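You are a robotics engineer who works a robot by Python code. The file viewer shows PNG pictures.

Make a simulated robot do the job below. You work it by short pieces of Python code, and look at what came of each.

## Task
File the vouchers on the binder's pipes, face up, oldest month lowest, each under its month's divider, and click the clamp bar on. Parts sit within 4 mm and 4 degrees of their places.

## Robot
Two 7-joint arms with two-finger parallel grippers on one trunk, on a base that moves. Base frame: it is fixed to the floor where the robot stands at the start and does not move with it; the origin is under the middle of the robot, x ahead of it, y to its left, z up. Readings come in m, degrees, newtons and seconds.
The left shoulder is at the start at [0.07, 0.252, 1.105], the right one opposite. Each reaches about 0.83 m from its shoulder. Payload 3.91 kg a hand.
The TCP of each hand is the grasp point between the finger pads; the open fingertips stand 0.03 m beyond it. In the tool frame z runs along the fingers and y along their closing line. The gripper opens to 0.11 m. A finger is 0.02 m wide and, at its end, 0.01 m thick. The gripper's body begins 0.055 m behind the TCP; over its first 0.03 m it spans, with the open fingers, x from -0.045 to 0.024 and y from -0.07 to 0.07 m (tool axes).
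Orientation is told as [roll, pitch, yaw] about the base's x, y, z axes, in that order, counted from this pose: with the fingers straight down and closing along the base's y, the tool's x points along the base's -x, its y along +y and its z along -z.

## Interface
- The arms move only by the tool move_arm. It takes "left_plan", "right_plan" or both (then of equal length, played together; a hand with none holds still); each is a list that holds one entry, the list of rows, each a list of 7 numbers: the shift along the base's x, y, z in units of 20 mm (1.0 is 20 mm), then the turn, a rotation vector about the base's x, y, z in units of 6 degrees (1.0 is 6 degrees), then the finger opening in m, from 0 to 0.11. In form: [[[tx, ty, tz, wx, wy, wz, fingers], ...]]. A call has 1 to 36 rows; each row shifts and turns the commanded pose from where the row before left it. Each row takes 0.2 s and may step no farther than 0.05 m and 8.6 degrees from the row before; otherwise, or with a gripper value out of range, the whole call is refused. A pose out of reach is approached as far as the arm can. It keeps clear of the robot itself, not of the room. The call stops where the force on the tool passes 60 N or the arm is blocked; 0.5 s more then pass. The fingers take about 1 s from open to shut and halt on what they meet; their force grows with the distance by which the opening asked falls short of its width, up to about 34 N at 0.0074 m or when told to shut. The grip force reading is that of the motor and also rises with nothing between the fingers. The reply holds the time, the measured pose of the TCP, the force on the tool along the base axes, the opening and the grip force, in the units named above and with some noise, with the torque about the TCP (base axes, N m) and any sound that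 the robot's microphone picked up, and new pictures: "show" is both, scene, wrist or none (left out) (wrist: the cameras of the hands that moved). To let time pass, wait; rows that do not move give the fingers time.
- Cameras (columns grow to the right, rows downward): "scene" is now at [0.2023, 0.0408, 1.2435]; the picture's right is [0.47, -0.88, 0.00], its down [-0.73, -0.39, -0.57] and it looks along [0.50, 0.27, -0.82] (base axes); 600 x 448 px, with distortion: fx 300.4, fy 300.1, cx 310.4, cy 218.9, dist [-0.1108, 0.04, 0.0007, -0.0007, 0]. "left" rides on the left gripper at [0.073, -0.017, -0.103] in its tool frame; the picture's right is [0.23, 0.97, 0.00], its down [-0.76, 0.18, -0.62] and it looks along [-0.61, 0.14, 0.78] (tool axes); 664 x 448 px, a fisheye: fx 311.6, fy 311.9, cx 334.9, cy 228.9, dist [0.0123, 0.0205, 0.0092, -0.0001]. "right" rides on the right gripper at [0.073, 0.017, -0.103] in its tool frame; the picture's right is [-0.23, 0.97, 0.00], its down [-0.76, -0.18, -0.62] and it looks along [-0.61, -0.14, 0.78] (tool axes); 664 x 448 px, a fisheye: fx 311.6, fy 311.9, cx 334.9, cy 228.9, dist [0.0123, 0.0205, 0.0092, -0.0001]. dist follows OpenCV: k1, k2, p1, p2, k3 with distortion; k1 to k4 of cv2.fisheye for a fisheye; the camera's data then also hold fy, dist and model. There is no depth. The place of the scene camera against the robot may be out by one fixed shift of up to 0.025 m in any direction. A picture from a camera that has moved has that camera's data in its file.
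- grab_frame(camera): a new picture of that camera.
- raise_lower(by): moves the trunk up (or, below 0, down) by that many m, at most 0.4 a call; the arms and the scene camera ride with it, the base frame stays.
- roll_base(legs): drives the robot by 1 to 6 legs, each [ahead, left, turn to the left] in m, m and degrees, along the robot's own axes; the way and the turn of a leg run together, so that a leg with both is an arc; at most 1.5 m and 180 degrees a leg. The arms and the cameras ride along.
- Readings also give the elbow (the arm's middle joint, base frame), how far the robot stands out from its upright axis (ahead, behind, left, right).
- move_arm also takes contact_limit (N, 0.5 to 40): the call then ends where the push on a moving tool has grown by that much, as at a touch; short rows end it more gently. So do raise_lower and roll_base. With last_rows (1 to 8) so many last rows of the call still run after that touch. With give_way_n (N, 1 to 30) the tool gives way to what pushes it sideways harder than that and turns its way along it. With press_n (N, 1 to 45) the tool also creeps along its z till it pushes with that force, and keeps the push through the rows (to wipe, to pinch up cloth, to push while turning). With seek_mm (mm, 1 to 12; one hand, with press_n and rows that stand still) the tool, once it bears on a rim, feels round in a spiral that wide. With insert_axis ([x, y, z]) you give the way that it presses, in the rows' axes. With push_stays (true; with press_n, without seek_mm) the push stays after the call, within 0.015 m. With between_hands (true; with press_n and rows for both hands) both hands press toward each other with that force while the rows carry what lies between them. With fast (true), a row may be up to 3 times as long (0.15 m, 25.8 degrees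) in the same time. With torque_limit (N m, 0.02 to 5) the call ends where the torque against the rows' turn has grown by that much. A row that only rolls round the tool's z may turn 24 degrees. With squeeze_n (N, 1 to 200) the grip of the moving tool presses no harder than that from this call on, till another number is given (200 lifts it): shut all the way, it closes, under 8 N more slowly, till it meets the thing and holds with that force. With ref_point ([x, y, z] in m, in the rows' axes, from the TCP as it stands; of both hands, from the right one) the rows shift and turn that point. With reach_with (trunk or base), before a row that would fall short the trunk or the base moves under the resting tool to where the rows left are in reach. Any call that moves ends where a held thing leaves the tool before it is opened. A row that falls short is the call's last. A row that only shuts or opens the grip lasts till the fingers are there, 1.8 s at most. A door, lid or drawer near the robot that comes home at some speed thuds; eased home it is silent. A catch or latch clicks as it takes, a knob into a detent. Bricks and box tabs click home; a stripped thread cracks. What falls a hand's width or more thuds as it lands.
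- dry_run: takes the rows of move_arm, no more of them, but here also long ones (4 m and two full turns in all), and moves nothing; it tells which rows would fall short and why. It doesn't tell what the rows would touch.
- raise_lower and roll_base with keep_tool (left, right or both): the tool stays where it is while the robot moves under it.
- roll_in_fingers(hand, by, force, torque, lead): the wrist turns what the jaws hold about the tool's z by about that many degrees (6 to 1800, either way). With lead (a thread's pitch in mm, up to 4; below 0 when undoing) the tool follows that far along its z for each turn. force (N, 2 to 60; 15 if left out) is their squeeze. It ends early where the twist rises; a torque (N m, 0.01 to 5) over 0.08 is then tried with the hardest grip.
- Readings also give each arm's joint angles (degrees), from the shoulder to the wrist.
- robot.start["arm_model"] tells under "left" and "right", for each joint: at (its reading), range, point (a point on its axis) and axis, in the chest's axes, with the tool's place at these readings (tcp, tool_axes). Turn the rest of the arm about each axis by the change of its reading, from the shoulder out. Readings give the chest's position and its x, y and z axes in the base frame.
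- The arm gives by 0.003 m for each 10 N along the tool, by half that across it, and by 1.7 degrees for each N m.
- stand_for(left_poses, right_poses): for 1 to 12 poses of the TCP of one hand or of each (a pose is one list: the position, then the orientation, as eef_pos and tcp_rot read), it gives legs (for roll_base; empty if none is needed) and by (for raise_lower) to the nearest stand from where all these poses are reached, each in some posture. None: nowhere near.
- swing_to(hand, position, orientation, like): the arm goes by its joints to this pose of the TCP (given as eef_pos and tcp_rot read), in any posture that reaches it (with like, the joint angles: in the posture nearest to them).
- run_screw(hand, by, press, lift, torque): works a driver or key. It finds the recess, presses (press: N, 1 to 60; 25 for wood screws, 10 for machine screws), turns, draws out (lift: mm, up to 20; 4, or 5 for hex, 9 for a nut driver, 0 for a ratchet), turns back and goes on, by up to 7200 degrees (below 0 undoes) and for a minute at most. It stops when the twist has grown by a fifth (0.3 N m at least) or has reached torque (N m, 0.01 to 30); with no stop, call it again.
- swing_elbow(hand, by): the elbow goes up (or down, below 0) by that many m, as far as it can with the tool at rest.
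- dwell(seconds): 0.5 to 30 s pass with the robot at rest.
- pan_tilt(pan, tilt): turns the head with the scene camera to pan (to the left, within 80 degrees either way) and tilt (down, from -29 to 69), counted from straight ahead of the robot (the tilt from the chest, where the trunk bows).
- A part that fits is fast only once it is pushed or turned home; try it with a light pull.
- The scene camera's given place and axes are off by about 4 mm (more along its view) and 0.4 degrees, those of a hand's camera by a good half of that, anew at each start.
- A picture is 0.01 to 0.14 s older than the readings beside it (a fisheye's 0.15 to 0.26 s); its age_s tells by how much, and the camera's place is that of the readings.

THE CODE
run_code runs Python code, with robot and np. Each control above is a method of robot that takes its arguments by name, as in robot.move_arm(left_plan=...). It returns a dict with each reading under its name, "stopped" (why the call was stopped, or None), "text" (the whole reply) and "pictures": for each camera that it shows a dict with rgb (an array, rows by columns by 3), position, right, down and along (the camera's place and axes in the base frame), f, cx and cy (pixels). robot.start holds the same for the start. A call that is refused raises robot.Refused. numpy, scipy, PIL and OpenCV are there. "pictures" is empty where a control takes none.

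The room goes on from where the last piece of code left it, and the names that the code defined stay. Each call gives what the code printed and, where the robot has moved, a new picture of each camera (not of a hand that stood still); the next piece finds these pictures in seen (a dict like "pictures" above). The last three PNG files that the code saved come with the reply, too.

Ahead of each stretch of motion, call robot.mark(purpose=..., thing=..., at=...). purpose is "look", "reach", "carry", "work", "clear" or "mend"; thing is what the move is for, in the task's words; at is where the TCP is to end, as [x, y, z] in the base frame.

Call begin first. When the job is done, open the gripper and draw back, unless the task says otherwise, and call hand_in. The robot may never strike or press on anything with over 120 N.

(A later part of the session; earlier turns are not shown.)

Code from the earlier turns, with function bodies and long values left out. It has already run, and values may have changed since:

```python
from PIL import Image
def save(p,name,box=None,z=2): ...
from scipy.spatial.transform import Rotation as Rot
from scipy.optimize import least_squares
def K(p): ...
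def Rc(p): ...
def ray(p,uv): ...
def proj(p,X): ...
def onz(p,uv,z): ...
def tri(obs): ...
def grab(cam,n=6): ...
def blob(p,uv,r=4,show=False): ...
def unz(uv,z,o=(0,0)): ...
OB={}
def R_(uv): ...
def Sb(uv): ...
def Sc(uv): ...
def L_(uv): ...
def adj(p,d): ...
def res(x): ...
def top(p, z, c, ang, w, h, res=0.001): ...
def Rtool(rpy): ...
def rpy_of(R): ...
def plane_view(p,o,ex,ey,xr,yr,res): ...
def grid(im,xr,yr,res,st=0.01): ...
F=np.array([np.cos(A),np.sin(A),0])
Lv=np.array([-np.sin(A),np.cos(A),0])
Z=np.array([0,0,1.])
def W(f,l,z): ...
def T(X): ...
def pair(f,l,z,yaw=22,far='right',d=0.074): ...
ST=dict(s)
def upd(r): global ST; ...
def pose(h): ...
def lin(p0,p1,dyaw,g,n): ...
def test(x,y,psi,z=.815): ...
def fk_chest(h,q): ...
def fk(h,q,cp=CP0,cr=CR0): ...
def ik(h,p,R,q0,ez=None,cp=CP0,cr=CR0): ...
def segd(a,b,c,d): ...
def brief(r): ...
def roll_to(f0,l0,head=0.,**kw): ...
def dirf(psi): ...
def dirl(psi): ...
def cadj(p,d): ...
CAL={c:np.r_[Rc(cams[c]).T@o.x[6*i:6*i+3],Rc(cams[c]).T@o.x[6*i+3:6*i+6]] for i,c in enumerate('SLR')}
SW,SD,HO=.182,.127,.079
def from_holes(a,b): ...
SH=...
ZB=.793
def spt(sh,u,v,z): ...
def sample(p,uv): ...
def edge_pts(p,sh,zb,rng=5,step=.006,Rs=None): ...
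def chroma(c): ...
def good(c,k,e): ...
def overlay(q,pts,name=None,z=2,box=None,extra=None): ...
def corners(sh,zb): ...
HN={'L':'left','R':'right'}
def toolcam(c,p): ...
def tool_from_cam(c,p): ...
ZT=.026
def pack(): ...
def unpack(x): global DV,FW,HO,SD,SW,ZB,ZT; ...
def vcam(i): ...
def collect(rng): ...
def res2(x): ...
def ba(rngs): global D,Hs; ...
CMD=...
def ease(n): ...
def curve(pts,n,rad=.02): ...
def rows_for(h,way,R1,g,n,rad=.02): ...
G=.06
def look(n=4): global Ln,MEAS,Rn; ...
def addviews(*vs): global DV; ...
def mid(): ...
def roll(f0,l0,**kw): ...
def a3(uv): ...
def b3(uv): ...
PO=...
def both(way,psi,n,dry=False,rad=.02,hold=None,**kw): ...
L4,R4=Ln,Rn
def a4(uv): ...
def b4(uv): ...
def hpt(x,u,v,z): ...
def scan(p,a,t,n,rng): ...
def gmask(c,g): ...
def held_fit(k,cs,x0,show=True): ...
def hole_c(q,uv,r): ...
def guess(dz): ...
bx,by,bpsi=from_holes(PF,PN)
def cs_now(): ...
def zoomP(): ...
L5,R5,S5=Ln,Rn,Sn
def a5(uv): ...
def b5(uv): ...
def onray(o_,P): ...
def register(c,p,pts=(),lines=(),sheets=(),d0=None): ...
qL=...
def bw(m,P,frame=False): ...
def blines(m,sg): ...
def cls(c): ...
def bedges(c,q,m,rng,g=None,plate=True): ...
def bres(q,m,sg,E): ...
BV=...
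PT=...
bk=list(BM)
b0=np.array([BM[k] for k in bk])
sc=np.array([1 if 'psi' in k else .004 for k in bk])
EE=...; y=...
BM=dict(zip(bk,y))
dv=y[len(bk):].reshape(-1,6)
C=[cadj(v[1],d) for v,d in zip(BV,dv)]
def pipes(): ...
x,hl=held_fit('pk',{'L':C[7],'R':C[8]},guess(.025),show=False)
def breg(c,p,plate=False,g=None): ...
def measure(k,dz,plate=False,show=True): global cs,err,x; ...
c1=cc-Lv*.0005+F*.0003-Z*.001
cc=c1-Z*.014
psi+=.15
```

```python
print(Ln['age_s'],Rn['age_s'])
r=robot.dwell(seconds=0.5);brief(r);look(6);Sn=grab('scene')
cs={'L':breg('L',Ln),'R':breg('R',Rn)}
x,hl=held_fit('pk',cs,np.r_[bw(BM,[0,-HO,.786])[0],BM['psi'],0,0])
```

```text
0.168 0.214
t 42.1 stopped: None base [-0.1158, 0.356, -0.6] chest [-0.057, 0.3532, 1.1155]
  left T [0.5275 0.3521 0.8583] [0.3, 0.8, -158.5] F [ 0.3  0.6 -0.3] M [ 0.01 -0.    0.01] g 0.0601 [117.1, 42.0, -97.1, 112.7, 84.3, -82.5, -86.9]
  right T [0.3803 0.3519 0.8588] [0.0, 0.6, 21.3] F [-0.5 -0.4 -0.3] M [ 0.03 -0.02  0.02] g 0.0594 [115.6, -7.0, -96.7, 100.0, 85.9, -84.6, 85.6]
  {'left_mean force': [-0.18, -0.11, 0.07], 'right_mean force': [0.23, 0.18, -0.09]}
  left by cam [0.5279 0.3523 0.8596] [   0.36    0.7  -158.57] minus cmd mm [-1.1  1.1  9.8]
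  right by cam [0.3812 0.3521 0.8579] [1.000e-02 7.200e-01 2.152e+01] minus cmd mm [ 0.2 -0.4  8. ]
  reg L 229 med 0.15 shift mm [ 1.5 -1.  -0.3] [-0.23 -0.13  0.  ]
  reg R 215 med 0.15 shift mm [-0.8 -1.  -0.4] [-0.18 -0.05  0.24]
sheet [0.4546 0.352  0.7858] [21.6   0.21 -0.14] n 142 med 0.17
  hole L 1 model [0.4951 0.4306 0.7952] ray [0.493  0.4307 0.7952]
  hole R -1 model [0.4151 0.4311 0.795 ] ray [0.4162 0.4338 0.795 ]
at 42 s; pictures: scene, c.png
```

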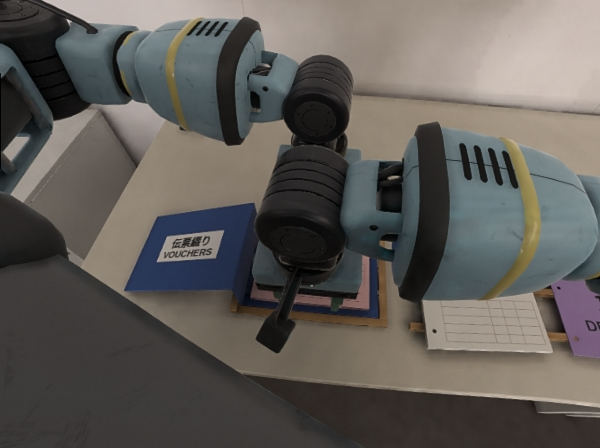

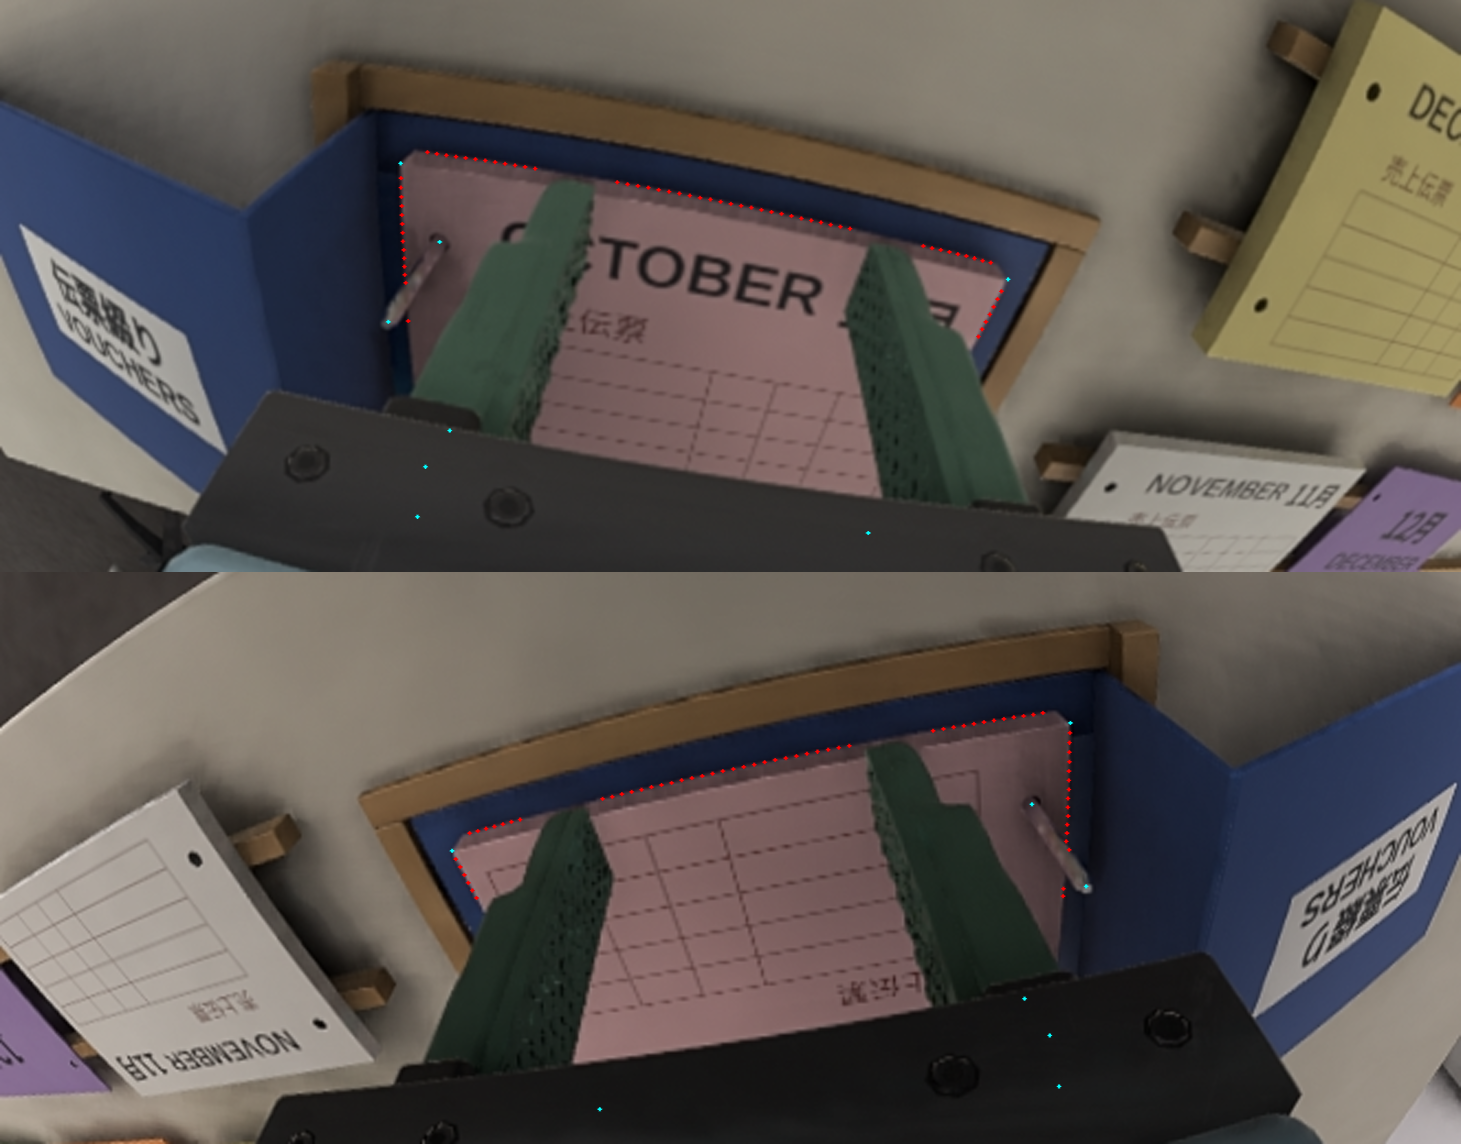

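```python
for h in CMD: CMD[h]=(np.r_[CMD[h][0][:2],.8581],CMD[h][1])
def base_true():
    # from the chest reading, which does not drift as the wheel count does
    ax=np.array(ST['chest axes']);hd=np.degrees(np.arctan2(-ax[1][0],ax[1][1]))
    return np.array(ST['chest position'])*[1,1,0]-dirf(hd)*.052,hd
def roll(f0,l0):
    m0={c:tool_from_cam(c,grab(HN[c],1)) for c in 'LR'};b,hd=base_true();d=W(f0,l0,0)-b
    r=robot.roll_base(legs=[[float(d@dirf(hd)),float(d@dirl(hd)),0. if abs(hd)<1.5 else float(-hd)]]);brief(r)
    m1={c:tool_from_cam(c,grab(HN[c],1)) for c in 'LR'}
    a=np.mean([Rot.from_matrix(m1[c][1]@m0[c][1].T).as_rotvec()[2] for c in 'LR']);Rz=Rot.from_rotvec([0,0,a]).as_matrix()
    t=np.mean([m1[c][0]-Rz@m0[c][0] for c in 'LR'],0)*[1,1,0]
    for h in CMD: CMD[h]=(Rz@CMD[h][0]+t,Rz@CMD[h][1])
    print('base',T(base_true()[0]).round(4),round(base_true()[1],2));return r
def centre(): return (CMD['left'][0]+CMD['right'][0])/2
sh=SH['or'];cg=np.array([sh[0],sh[1],ZB-.005+ZT])
robot.mark(purpose='reach',thing='October divider',at=list(map(float,cg+dirf(sh[2])*.074)))
r=roll(.045,.015);look(1)
way=[(cg+Z*.035,.082),(cg,.079)]
print(both(way,sh[2],10,dry=True))
```

```text
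t 45.4 stopped: None base [0.0352, 0.0269, -0.8] chest [0.0907, 0.0253, 1.1143]
  left T [ 0.5424 -0.0086  0.8603] [0.2, 0.7, -158.9] F [-0.2 -0.1  0.2] M [0.04 0.01 0.03] g 0.0601 [117.2, 41.9, -97.1, 112.7, 84.3, -82.5, -86.9]
  right T [ 0.3945 -0.0084  0.8582] [0.1, 0.6, 21.1] F [-0.7 -0.1  0.1] M [0.01 0.02 0.01] g 0.0594 [115.6, -7.0, -96.7, 100.0, 85.9, -84.6, 85.6]
base [0.0456 0.0096 0.    ] -0.76
  left by cam [ 0.5413 -0.0087  0.8599] [   0.19    0.68 -158.95] minus cmd mm [-1.   1.4  1.8]
  right by cam [ 0.3944 -0.0084  0.8587] [ 0.1   0.62 21.07] minus cmd mm [ 0.1 -0.7  0.6]
every row is in reach
at 45 s; pictures: scene, right, left
```

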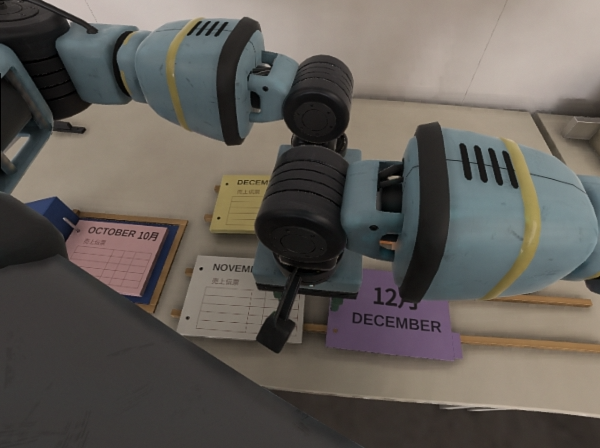

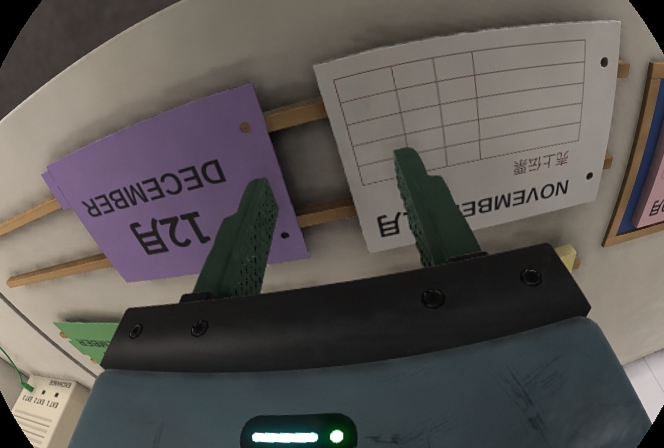

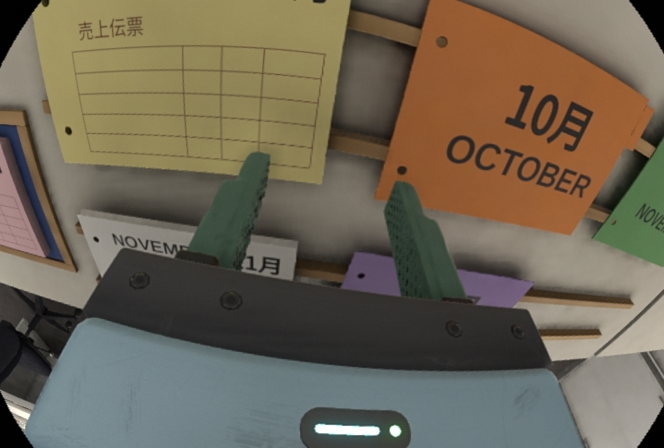

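```python
r=both(way,sh[2],10);look(3)
def check(k):
    cs={'L':cadj(Ln,CAL['L']+[0,0,0,-.003,0,0]),'R':cadj(Rn,CAL['R']+[0,0,0,-.003,0,0])}
    x,_=held_fit(k,cs,np.r_[SH[k][:2],ZB,SH[k][2],0,0])
    for h in MEAS: t,R=MEAS[h];print(h,'sheet centre in tool',(R.T@(x[:3]-t)).round(4))
check('or')
```

```text
t 47.8 stopped: None base [0.035, 0.0273, -0.8] chest [0.0887, 0.0272, 1.1136]
  left T [ 0.6597 -0.1232  0.8174] [0.1, 0.7, -156.1] F [-0.2 -0.9  0.4] M [ 0.01 -0.04  0.  ] g 0.0601 [112.1, 16.4, -95.4, 64.1, 86.2, -80.0, -107.0]
  right T [ 0.505  -0.131   0.8158] [0.2, 1.0, 23.5] F [-0.2 -0.1  0.2] M [-0.02 -0.03  0.01] g 0.0594 [112.4, 4.2, -98.3, 83.0, 85.0, -80.8, 55.3]
  {"left joints allow a turn about the tool's z of": [60.0, -280.0], "right joints allow a turn about the tool's z of": [120.0, -220.0]}
  left by cam [ 0.6601 -0.1225  0.8189] [ 1.1000e-01  6.5000e-01 -1.5621e+02] minus cmd mm [-1.6  4.7  2.6]
  right by cam [ 0.5048 -0.1317  0.8156] [ 0.33  0.94 23.66] minus cmd mm [ 1.1  0.3 -0.6]
sheet [ 0.5848 -0.1306  0.7951] [23.83  0.16 -3.16] n 107 med 0.57
  hole L 1 model [ 0.6222 -0.0504  0.7984] ray [ 0.6213 -0.0504  0.7984]
  hole R -1 model [ 0.5424 -0.0529  0.794 ] ray [ 0.541  -0.0531  0.794 ]
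left sheet centre in tool [-0.0757  0.0057  0.023 ]
right sheet centre in tool [-0.0804 -0.0013  0.0192]
at 48 s; pictures: scene, right, left, c.png
```

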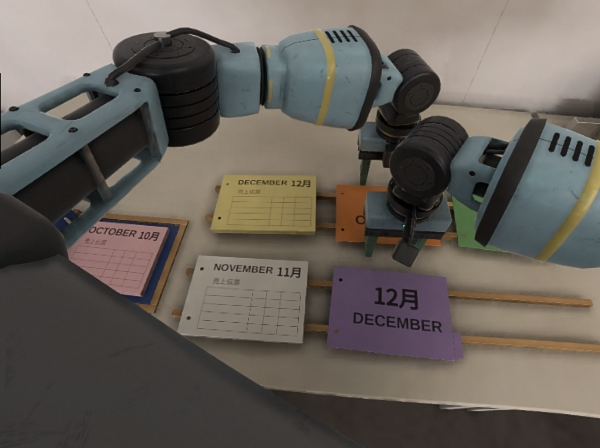

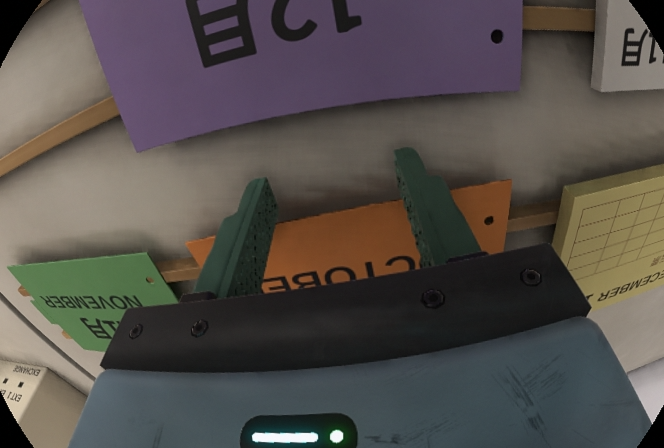

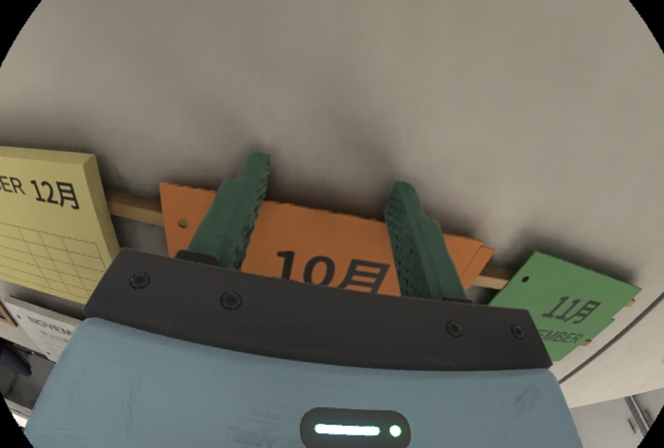

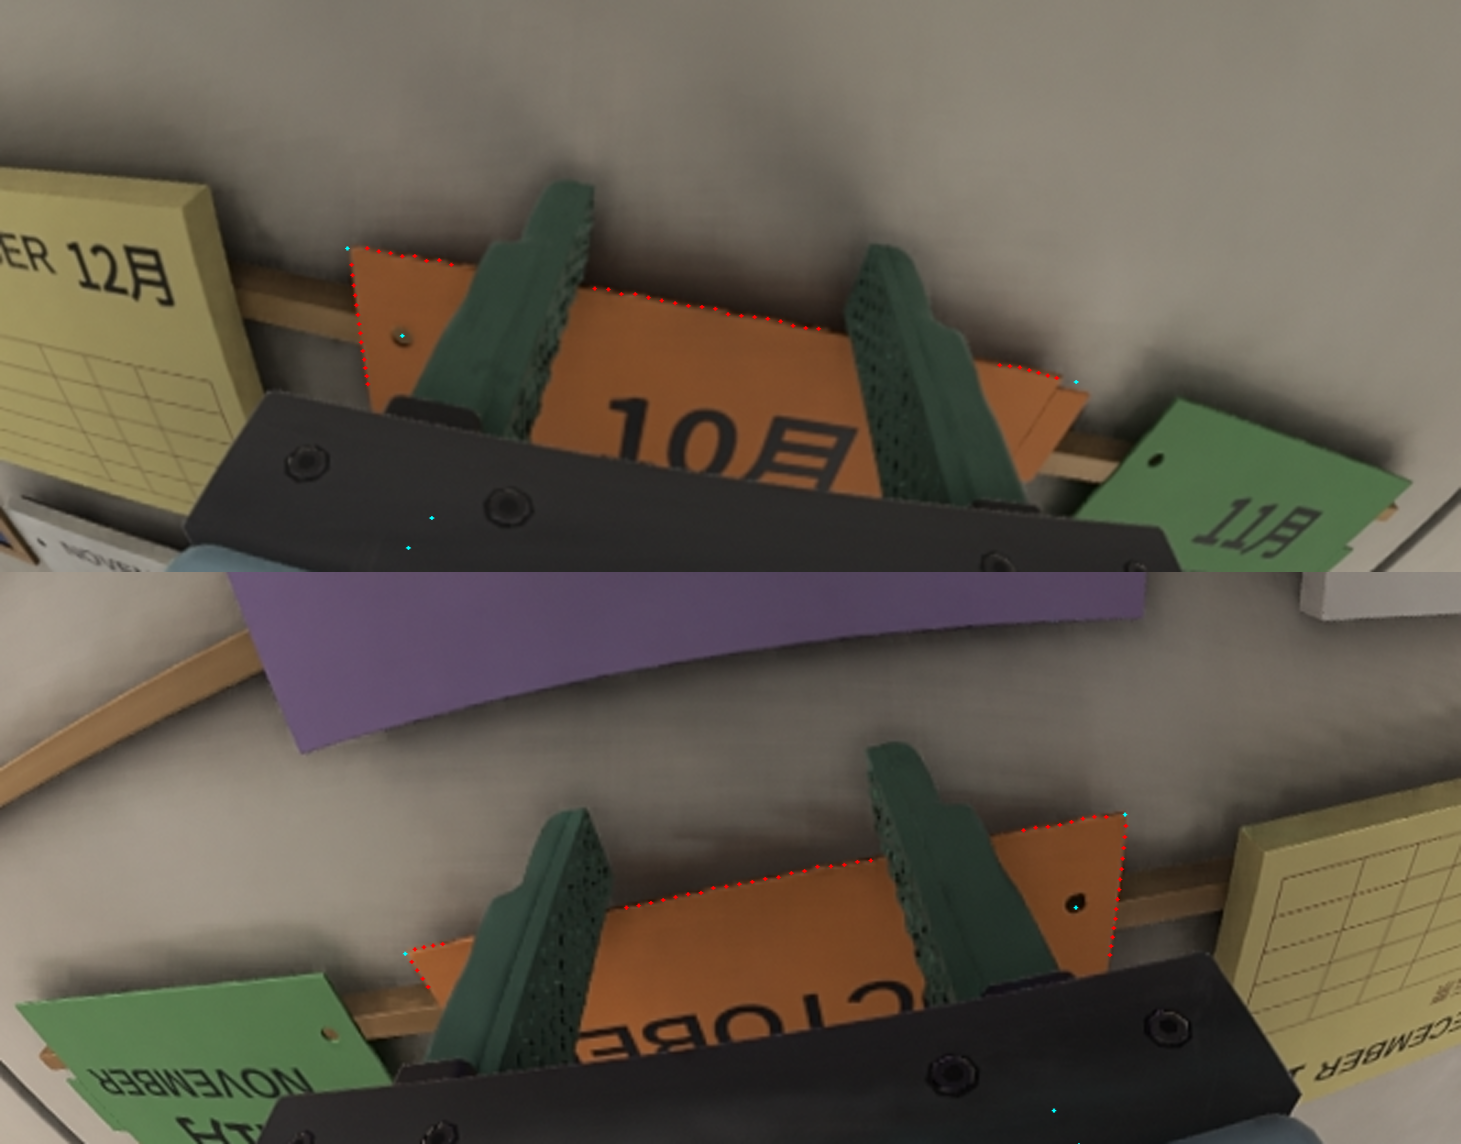

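```python
def true_tools(sheets):
    out={}
    for c,p in(('L',Ln),('R',Rn)):
        q=register(c,p,sheets=sheets,d0=np.r_[0,0,0,-.003,0,0]);tc=cadj(toolcam(c,p),CAL[c]+[0,0,0,-.003,0,0])
        R=Rc(q)@Rc(tc).T;t=q['position']-R@tc['position'];out[HN[c]]=(t,R);print('  true',c,T(t).round(4),rpy_of(R).round(2),'minus cmd',(T(t-CMD[HN[c]][0])*1000).round(1))
    return out
TT=true_tools(['or','gr','pu','yel'])
for h in CMD: CMD[h]=((TT[h][0]+MEAS[h][0])/2,MEAS[h][1])
r=both([(cg,.076)],sh[2],2);look(1)
r=both([(cg,.074)],sh[2],4,hold=8);look(3);TT=true_tools(['or','gr','pu','yel'])
```

```text
reg L 52 med 0.12 shift mm [-0.4 -0.3 -0.3] [-0.03 -0.02  0.24] []
  true L [ 0.6599 -0.1227  0.8184] [   0.21    0.82 -156.41] minus cmd [-1.7  4.5  2.1]
reg R 108 med 0.2 shift mm [-0.9  0.5  3.6] [ 0.22 -0.11 -0.1 ] []
  true R [ 0.5031 -0.1313  0.8187] [ 0.27  1.35 23.67] minus cmd [-0.6  0.7  2.5]
t 48.7 stopped: None base [0.035, 0.0273, -0.8] chest [0.0886, 0.0273, 1.1136]
  left T [ 0.6591 -0.1286  0.8146] [0.1, 0.3, -156.1] F [-0.2  0.1 -0.3] M [ 0.01 -0.   -0.01] g 0.0601 [111.7, 15.4, -95.1, 62.5, 86.4, -80.1, -107.6]
  right T [ 0.5068 -0.1317  0.8158] [-0.1, 0.0, 23.5] F [0.6 0.5 0.1] M [0.01 0.01 0.02] g 0.0594 [112.5, 4.2, -98.6, 83.4, 83.9, -80.3, 55.9]
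  {"left joints allow a turn about the tool's z of": [60.0, -280.0], "right joints allow a turn about the tool's z of": [120.0, -220.0]}
  left by cam [ 0.6613 -0.1281  0.8149] [ 1.1000e-01  2.0000e-01 -1.5609e+02] minus cmd mm [ 2.7 -0.8 -1.4]
  right by cam [ 0.5073 -0.132   0.8146] [-0.2  -0.13 23.63] minus cmd mm [ 0.5 -0.1 -1.6]
t 49.9 stopped: None base [0.035, 0.0273, -0.8] chest [0.0886, 0.0273, 1.1136]
  left T [ 0.6572 -0.1274  0.8161] [0.0, 0.9, -156.1] F [9.5 0.6 0.6] M [-0.02 -0.2  -0.02] g 0.0601 [111.9, 16.1, -95.2, 64.4, 85.7, -80.0, -106.2]
  right T [ 0.5104 -0.1307  0.8165] [-0.2, 0.4, 24.0] F [-8.5  0.3  1.6] M [0.06 0.15 0.01] g 0.0594 [112.3, 3.6, -98.3, 82.0, 84.3, -80.8, 54.6]
  {"left joints allow a turn about the tool's z of": [60.0, -280.0], "right joints allow a turn about the tool's z of": [120.0, -220.0]}
  left by cam [ 0.6573 -0.1261  0.818 ] [   0.18    0.89 -156.08] minus cmd mm [0.6 1.3 1.8]
  right by cam [ 0.5098 -0.1319  0.8147] [-0.17  0.41 23.99] minus cmd mm [ 1.  -0.  -1.5]
reg L 48 med 0.11 shift mm [-0.6 -1.3 -1.2] [-0.    0.12 -0.11] []
  true L [ 0.6571 -0.1276  0.8166] [   0.17    1.05 -155.92] minus cmd [ 0.4 -0.2  0.4]
reg R 98 med 0.2 shift mm [-0.8  0.4  0.9] [ 0.08 -0.06 -0.05] []
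  true R [ 0.5085 -0.1315  0.8153] [-0.18  0.68 23.98] minus cmd [-0.2  0.3 -1. ]
at 50 s; pictures: scene, right, left
```

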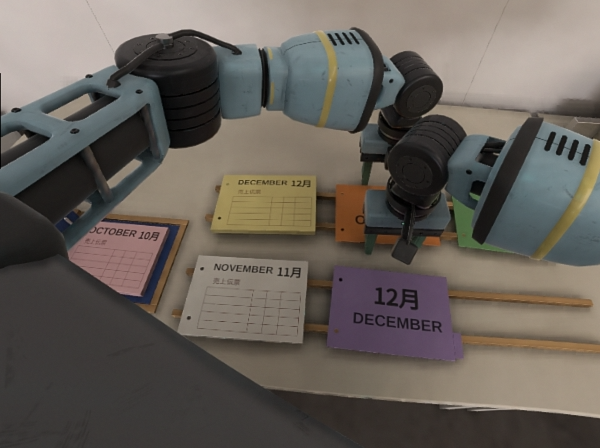

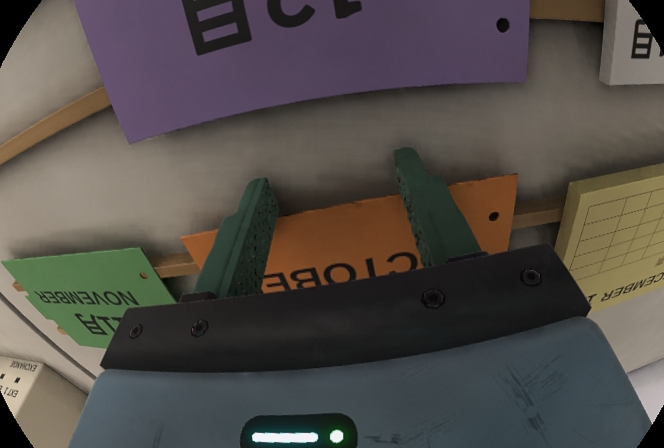

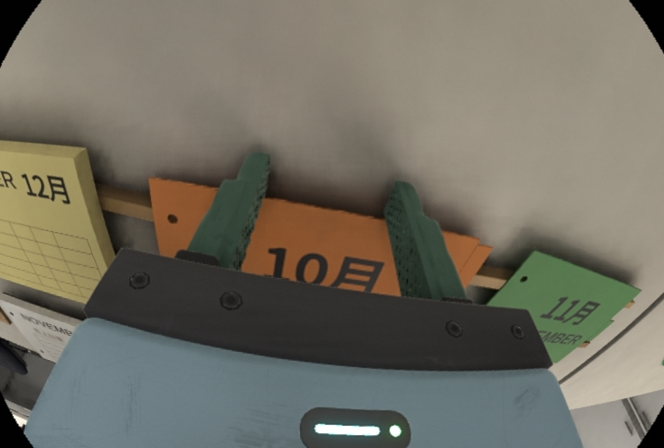

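```python
BC=bw(BM,[0,-HO,0])[0]
def relpt(fr,lr,z): b,hd=base_true();return b+W(fr,lr,z)
robot.mark(purpose='carry',thing='October divider',at=list(map(float,BC+F*.074+Z*.825)))
zc=cg[2]+.049
way=[(cg+Z*.049,.074),(relpt(.42,-.05,zc),.074)]
print(both(way,BM['psi'],13,dry=True,rad=.025))
r=both(way,BM['psi'],13,hold=8,rad=.025);look(1)
```

```text
every row is in reach
t 53.0 stopped: None base [0.035, 0.0273, -0.8] chest [0.0886, 0.0272, 1.1136]
  left T [ 0.5299 -0.0394  0.8641] [0.3, 0.0, -158.2] F [-0.4  0.1  0.6] M [ 0.    0.01 -0.01] g 0.0601 [113.6, 36.8, -92.0, 110.3, 83.7, -86.2, -83.7]
  right T [ 0.3987 -0.0376  0.8646] [-0.2, -0.4, 21.9] F [-0.2 -0.6  0.1] M [-0.01  0.01  0.03] g 0.0594 [114.2, -1.8, -94.4, 103.7, 83.5, -87.3, 83.2]
  {"left joints allow a turn about the tool's z of": [80.0, -260.0], "right joints allow a turn about the tool's z of": [90.0, -250.0]}
  left by cam [ 0.5302 -0.0386  0.8658] [ 4.0000e-01 -3.0000e-02 -1.5833e+02] minus cmd mm [-8.2 -0.4  0.5]
  right by cam [ 0.3995 -0.0382  0.8647] [-0.24 -0.33 22.02] minus cmd mm [ 9.1 -0.9 -0.6]
at 53 s; pictures: scene, right, left
```

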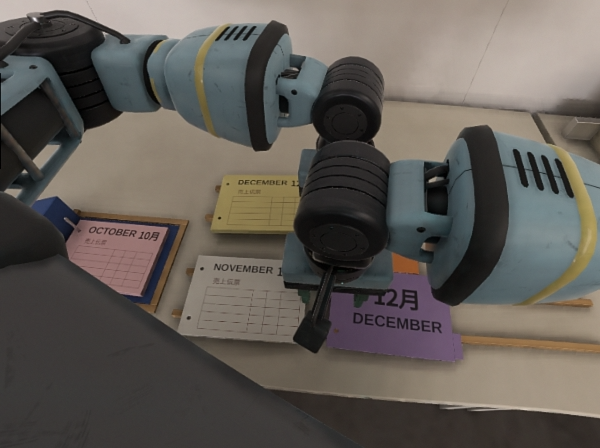

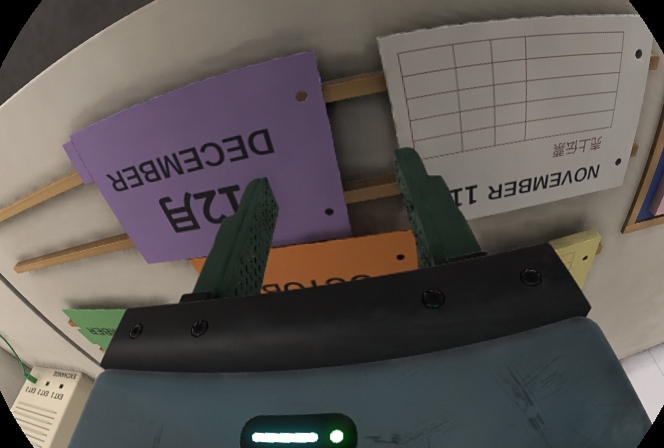

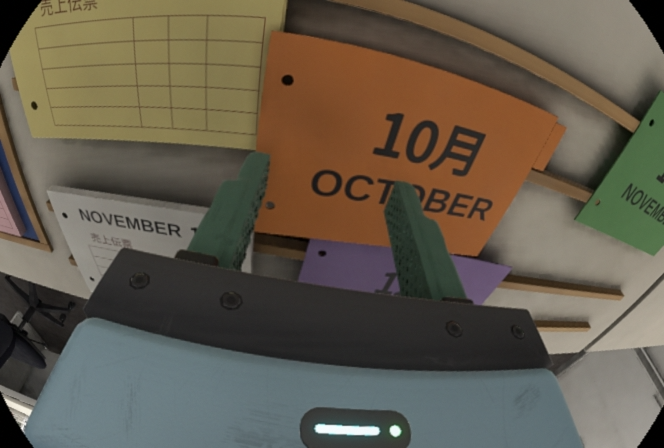

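```python
look(6)
qL=register('L',Ln,sheets=['gr','pu','yel'],d0=np.r_[0,0,0,-.003,0,0]);qR=register('R',Rn,sheets=['gr','pu','yel'],d0=np.r_[0,0,0,-.003,0,0])
hn=tri([(qL,hole_c(qL,(271,205),8)),(qR,hole_c(qR,(401,257),7))]);print(T(hn[0]),hn[1])
hf=onz(qL,hole_c(qL,(287,80),10),hn[0][2])[0];print(T(hf),np.linalg.norm(hf-hn[0]))
a,b,c_=from_holes(hf,hn[0])
x,_=held_fit('or',{'L':qL,'R':qR},np.r_[a,b,hn[0][2],c_,0,0],show=False)
cn=hpt(x,np.array([1,1,-1,-1])*SD/2,np.array([1,-1,-1,1])*SW/2,[0]*4);print(T(cn).round(4))
for k in('yel','pu','wh'): print(k,T(corners(SH[k],ZB)[:4]).round(4))
ex=np.vstack([corners(SH[k],ZB) for k in('yel','pu','wh','gr')])
overlay(qL,proj(qL,cn),'a.png',2.3,(0,0,664,340),proj(qL,ex));overlay(qR,proj(qR,cn),'b.png',2.3,(0,0,664,340),proj(qR,ex))
```

```text
left by cam [ 0.5302 -0.0386  0.8658] [ 4.0000e-01 -3.0000e-02 -1.5833e+02] minus cmd mm [-8.2 -0.4  0.5]
  right by cam [ 0.3995 -0.0382  0.8647] [-0.24 -0.33 22.02] minus cmd mm [ 9.1 -0.9 -0.6]
reg L 76 med 0.18 shift mm [-0.4 -1.3 -1.2] [ 0.1  -0.17 -0.  ] []
reg R 93 med 0.4 shift mm [ 0.4 -0.7  0.4] [ 0.37  0.16 -0.07] []
[ 0.4889052  -0.00949079  0.80627988] [0.1, 0.1]
[ 0.56852735 -0.00897883  0.80627988] 0.07962379248446462
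sheet [ 0.5296 -0.0879  0.8008] [22.28  4.4  -1.34] n 170 med 0.25
  hole L 1 model [ 0.5691 -0.0091  0.8086] ray [ 0.5691 -0.0092  0.8086]
  hole R -1 model [ 0.4891 -0.0095  0.8068] ray [ 0.4884 -0.0094  0.8068]
[[ 0.5929  0.0029  0.8092]
 [ 0.5939 -0.1783  0.7953]
 [ 0.4663 -0.1788  0.7923]
 [ 0.4653  0.0024  0.8063]]
yel [[ 0.6414  0.1848  0.7947]
 [ 0.6531  0.0035  0.7947]
 [ 0.5258 -0.0047  0.7947]
 [ 0.514   0.1766  0.7947]]
pu [[ 0.4703 -0.0406  0.7947]
 [ 0.4633 -0.2221  0.7947]
 [ 0.3358 -0.2172  0.7947]
 [ 0.3428 -0.0357  0.7947]]
wh [[ 0.4652  0.1838  0.7947]
 [ 0.4709  0.0022  0.7947]
 [ 0.3433 -0.0018  0.7947]
 [ 0.3376  0.1798  0.7947]]
at 53 s; pictures: a.png, b.png
```

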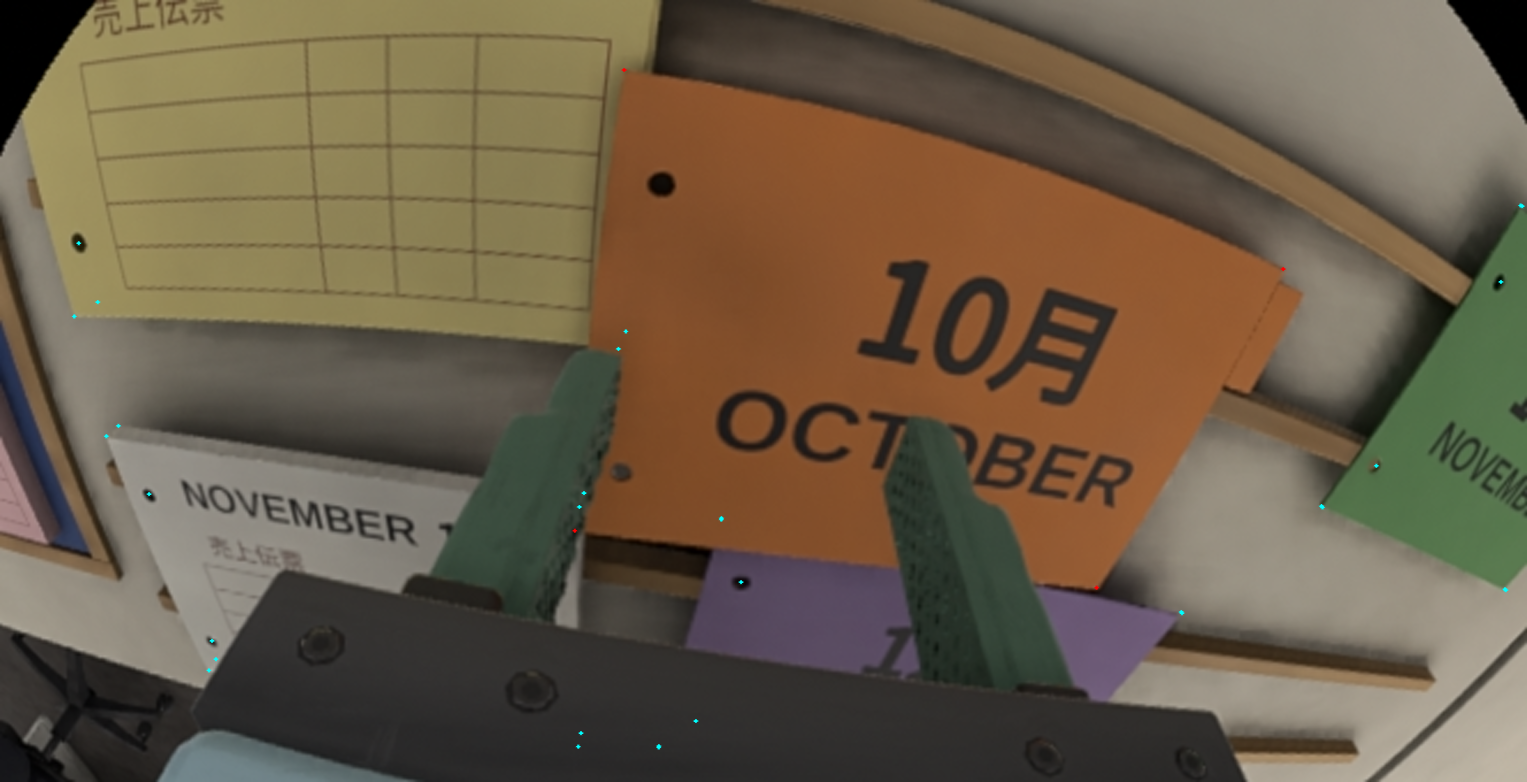

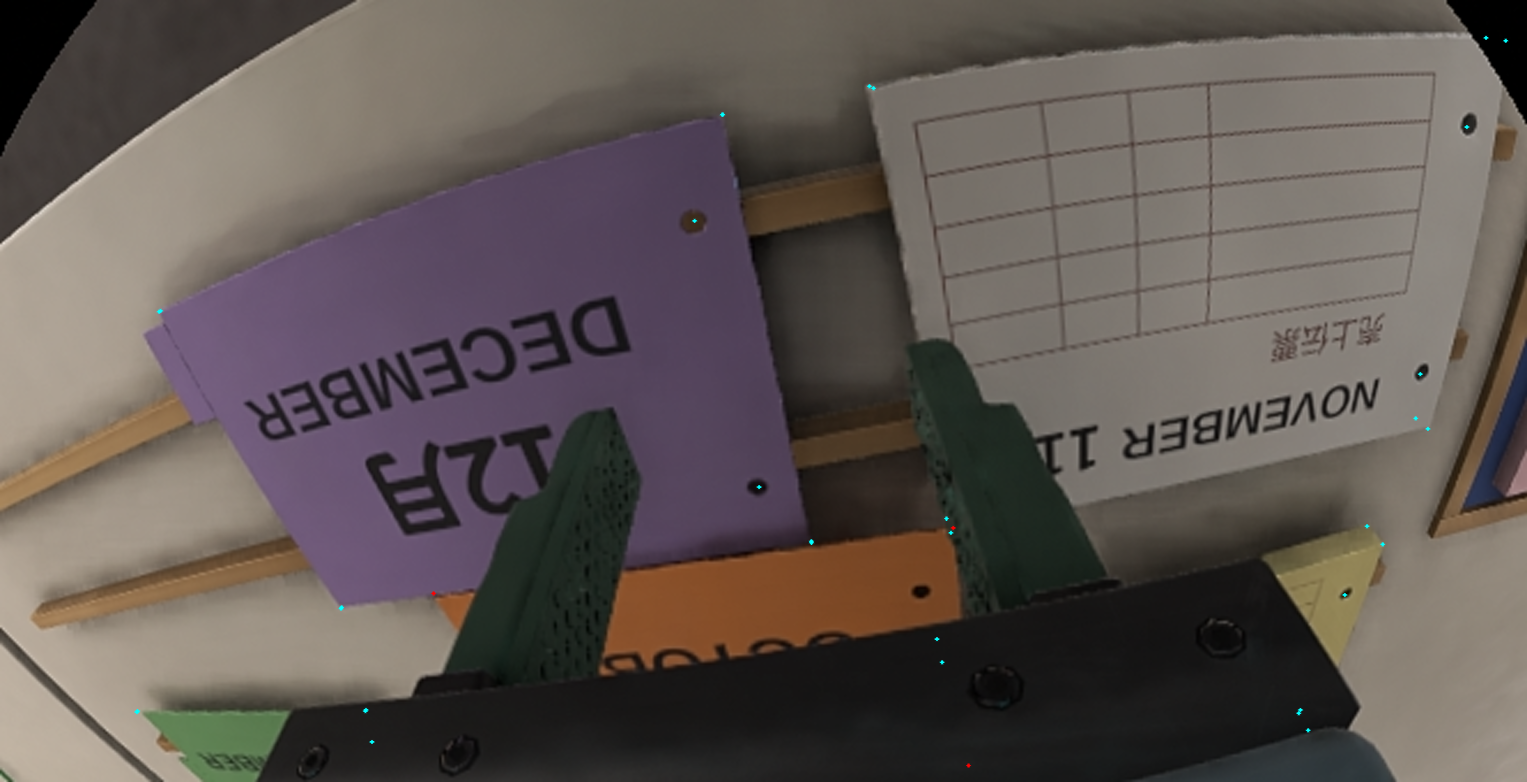

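```python
print('slats',T(onz(qR,[unz((798,468),2.3),unz((795,438),2.3)],ZB)).round(4),T(onz(qL,[unz((1200,135),2.3),unz((1200,108),2.3),unz((1300,440),2.3),unz((1300,410),2.3)],ZB)).round(4))
xo=x.copy();G=.05
for h in CMD: CMD[h]=MEAS[h]
cg=np.r_[(xo[:3]+dirl(xo[3])*.012)[:2],.8230]
robot.mark(purpose='mend',thing='October divider',at=list(map(float,cg+dirf(xo[3])*.074)))
r=both([(cg+Z*.03,.080),(cg,.078)],xo[3],8);look(4);TT=true_tools(['gr','pu','yel'])
def refit(k,x0,sheets):
    qL=register('L',Ln,sheets=sheets,d0=np.r_[0,0,0,-.003,0,0]);qR=register('R',Rn,sheets=sheets,d0=np.r_[0,0,0,-.003,0,0])
    return held_fit(k,{'L':qL,'R':qR},x0)[0]
x=refit('or',xo,['gr','pu','yel'])
```

```text
slats [[ 0.4427 -0.0391  0.7947]
 [ 0.4325 -0.0378  0.7947]] [[ 0.6169 -0.1344  0.7947]
 [ 0.6232 -0.1314  0.7947]
 [ 0.5453 -0.2232  0.7947]
 [ 0.5552 -0.2152  0.7947]]
t 55.1 stopped: None base [0.035, 0.0272, -0.8] chest [0.0882, 0.0272, 1.1132]
  left T [ 0.6048 -0.0756  0.8219] [0.1, 0.4, -157.8] F [-0.8  0.2  6.2] M [-0.08 -0.07 -0.01] g 0.0501 [110.9, 28.4, -93.5, 87.7, 82.3, -82.2, -96.9]
  right T [ 0.4496 -0.0746  0.8229] [-0.2, 0.2, 21.8] F [-0.6  0.1  0.6] M [ 0.01 -0.03  0.02] g 0.0505 [110.7, 1.3, -96.6, 94.0, 80.9, -84.2, 71.0]
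  {"left joints allow a turn about the tool's z of": [70.0, -270.0], "right joints allow a turn about the tool's z of": [100.0, -240.0]}
  left by cam [ 0.6055 -0.0752  0.8235] [-2.0000e-02  3.3000e-01 -1.5791e+02] minus cmd mm [-2.1  0.3  0.5]
  right by cam [ 0.4498 -0.0763  0.8224] [-0.3   0.17 21.97] minus cmd mm [-1.7 -0.  -0.6]
reg L 77 med 0.13 shift mm [-0.1  0.8 -0.6] [ 0.02  0.14 -0.11] []
  true L [ 0.6058 -0.0746  0.8227] [-2.0000e-02  5.2000e-01 -1.5774e+02] minus cmd [-1.7  0.9 -0.3]
reg R 91 med 0.21 shift mm [ 0.4 -0.   2.3] [ 0.31 -0.01  0.02] []
  true R [ 0.4494 -0.0762  0.8241] [-0.19  0.64 21.94] minus cmd [-2.1  0.1  1.1]
reg L 77 med 0.13 shift mm [-0.1  0.8 -0.6] [ 0.02  0.14 -0.11] []
reg R 91 med 0.21 shift mm [ 0.4 -0.   2.3] [ 0.31 -0.01  0.02] []
sheet [ 0.531  -0.0875  0.8017] [22.38  3.95 -2.57] n 101 med 0.37
  hole L 1 model [ 0.5703 -0.0086  0.8098] ray [ 0.5702 -0.0086  0.8098]
  hole R -1 model [ 0.4904 -0.009   0.8062] ray [ 0.4897 -0.0091  0.8062]
at 55 s; pictures: scene, right, left, c.png
```

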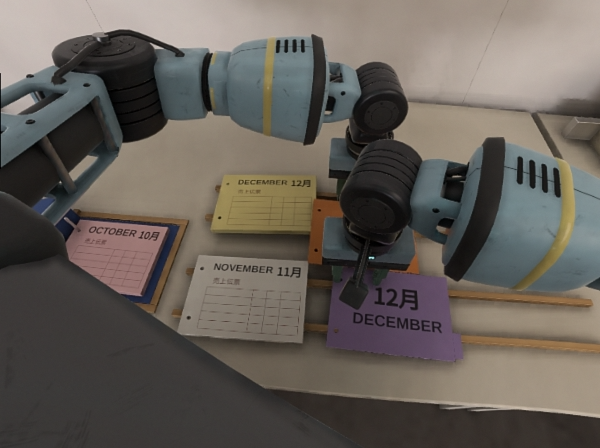

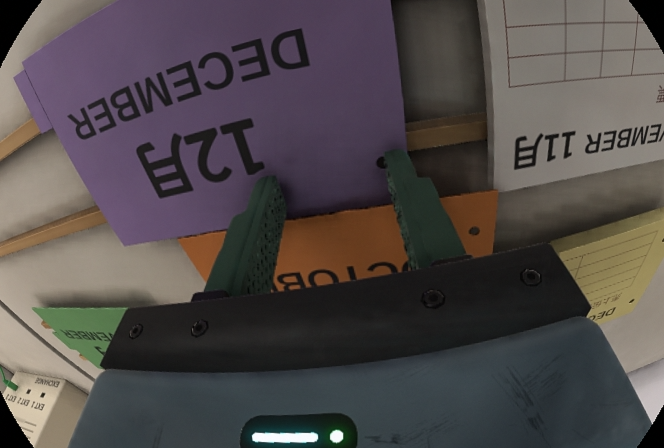

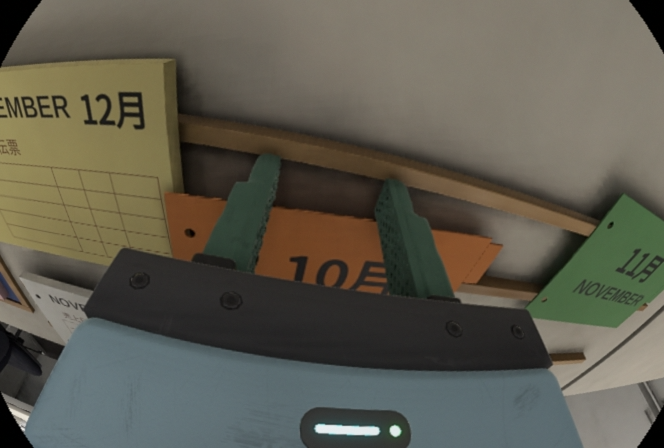

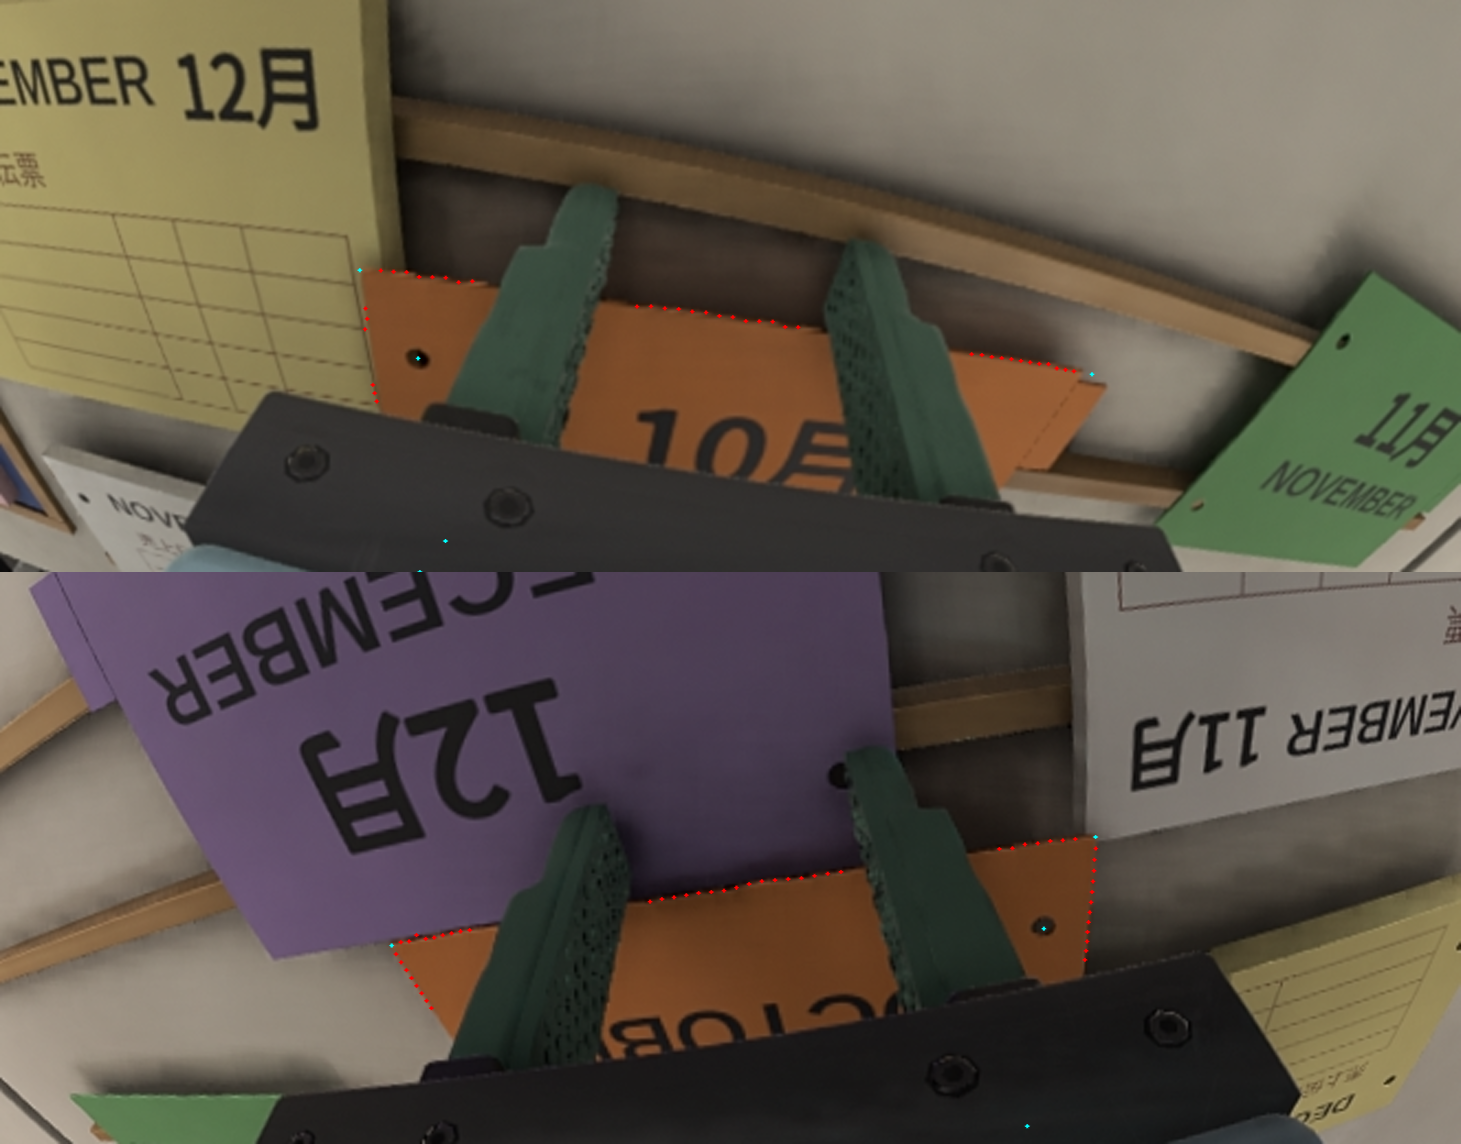

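```python
CMD['left']=(CMD['left'][0]-Z*.0018-F*.0015,CMD['left'][1]);CMD['right']=(CMD['right'][0]-F*.002,CMD['right'][1])
HOLD=18
r=both([(cg,.074)],xo[3],7,hold=HOLD);look(4);TT=true_tools(['gr','pu','yel']);x=refit('or',xo,['gr','pu','yel'])
```

```text
t 56.7 stopped: None base [0.035, 0.0273, -0.8] chest [0.0884, 0.0272, 1.1132]
  left T [ 0.6018 -0.0736  0.8229] [-0.2, 1.7, -157.6] F [19.3 -1.6  2.2] M [-0.06 -0.36 -0.05] g 0.0509 [111.0, 28.8, -93.6, 89.6, 81.0, -82.3, -95.0]
  right T [ 0.4566 -0.0739  0.8239] [0.0, 1.6, 22.7] F [-21.2   0.7   2.2] M [-0.03  0.59  0.1 ] g 0.0505 [110.4, 0.4, -96.1, 91.1, 82.4, -84.7, 68.1]
  {"left joints allow a turn about the tool's z of": [70.0, -270.0], "right joints allow a turn about the tool's z of": [120.0, -240.0]}
  left by cam [ 0.602  -0.0748  0.8238] [-9.0000e-02  1.6000e+00 -1.5748e+02] minus cmd mm [-1.5  0.8  0.8]
  right by cam [ 0.4565 -0.074   0.8239] [-0.03  1.75 22.64] minus cmd mm [1.  2.3 0.9]
reg L 78 med 0.12 shift mm [-0.1  1.3  0. ] [-0.02  0.14  0.  ] []
  true L [ 0.6023 -0.0737  0.8236] [-1.0000e-02  1.7700e+00 -1.5739e+02] minus cmd [-1.3  1.9  0.6]
reg R 81 med 0.39 shift mm [-1.  -1.8 -0.8] [ 0.06  0.09 -0.02] []
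  true R [ 0.4551 -0.0755  0.8229] [ 0.08  1.96 22.72] minus cmd [-0.4  0.8 -0.1]
reg L 78 med 0.12 shift mm [-0.1  1.3  0. ] [-0.02  0.14  0.  ] []
reg R 81 med 0.39 shift mm [-1.  -1.8 -0.8] [ 0.06  0.09 -0.02] []
sheet [ 0.53   -0.0866  0.8013] [22.62  3.97 -4.57] n 118 med 0.7
  hole L 1 model [ 0.5687 -0.0076  0.8108] ray [ 0.5686 -0.0072  0.8108]
  hole R -1 model [ 0.4889 -0.0082  0.8044] ray [ 0.4885 -0.0086  0.8044]
at 57 s; pictures: scene, right, left, c.png
```

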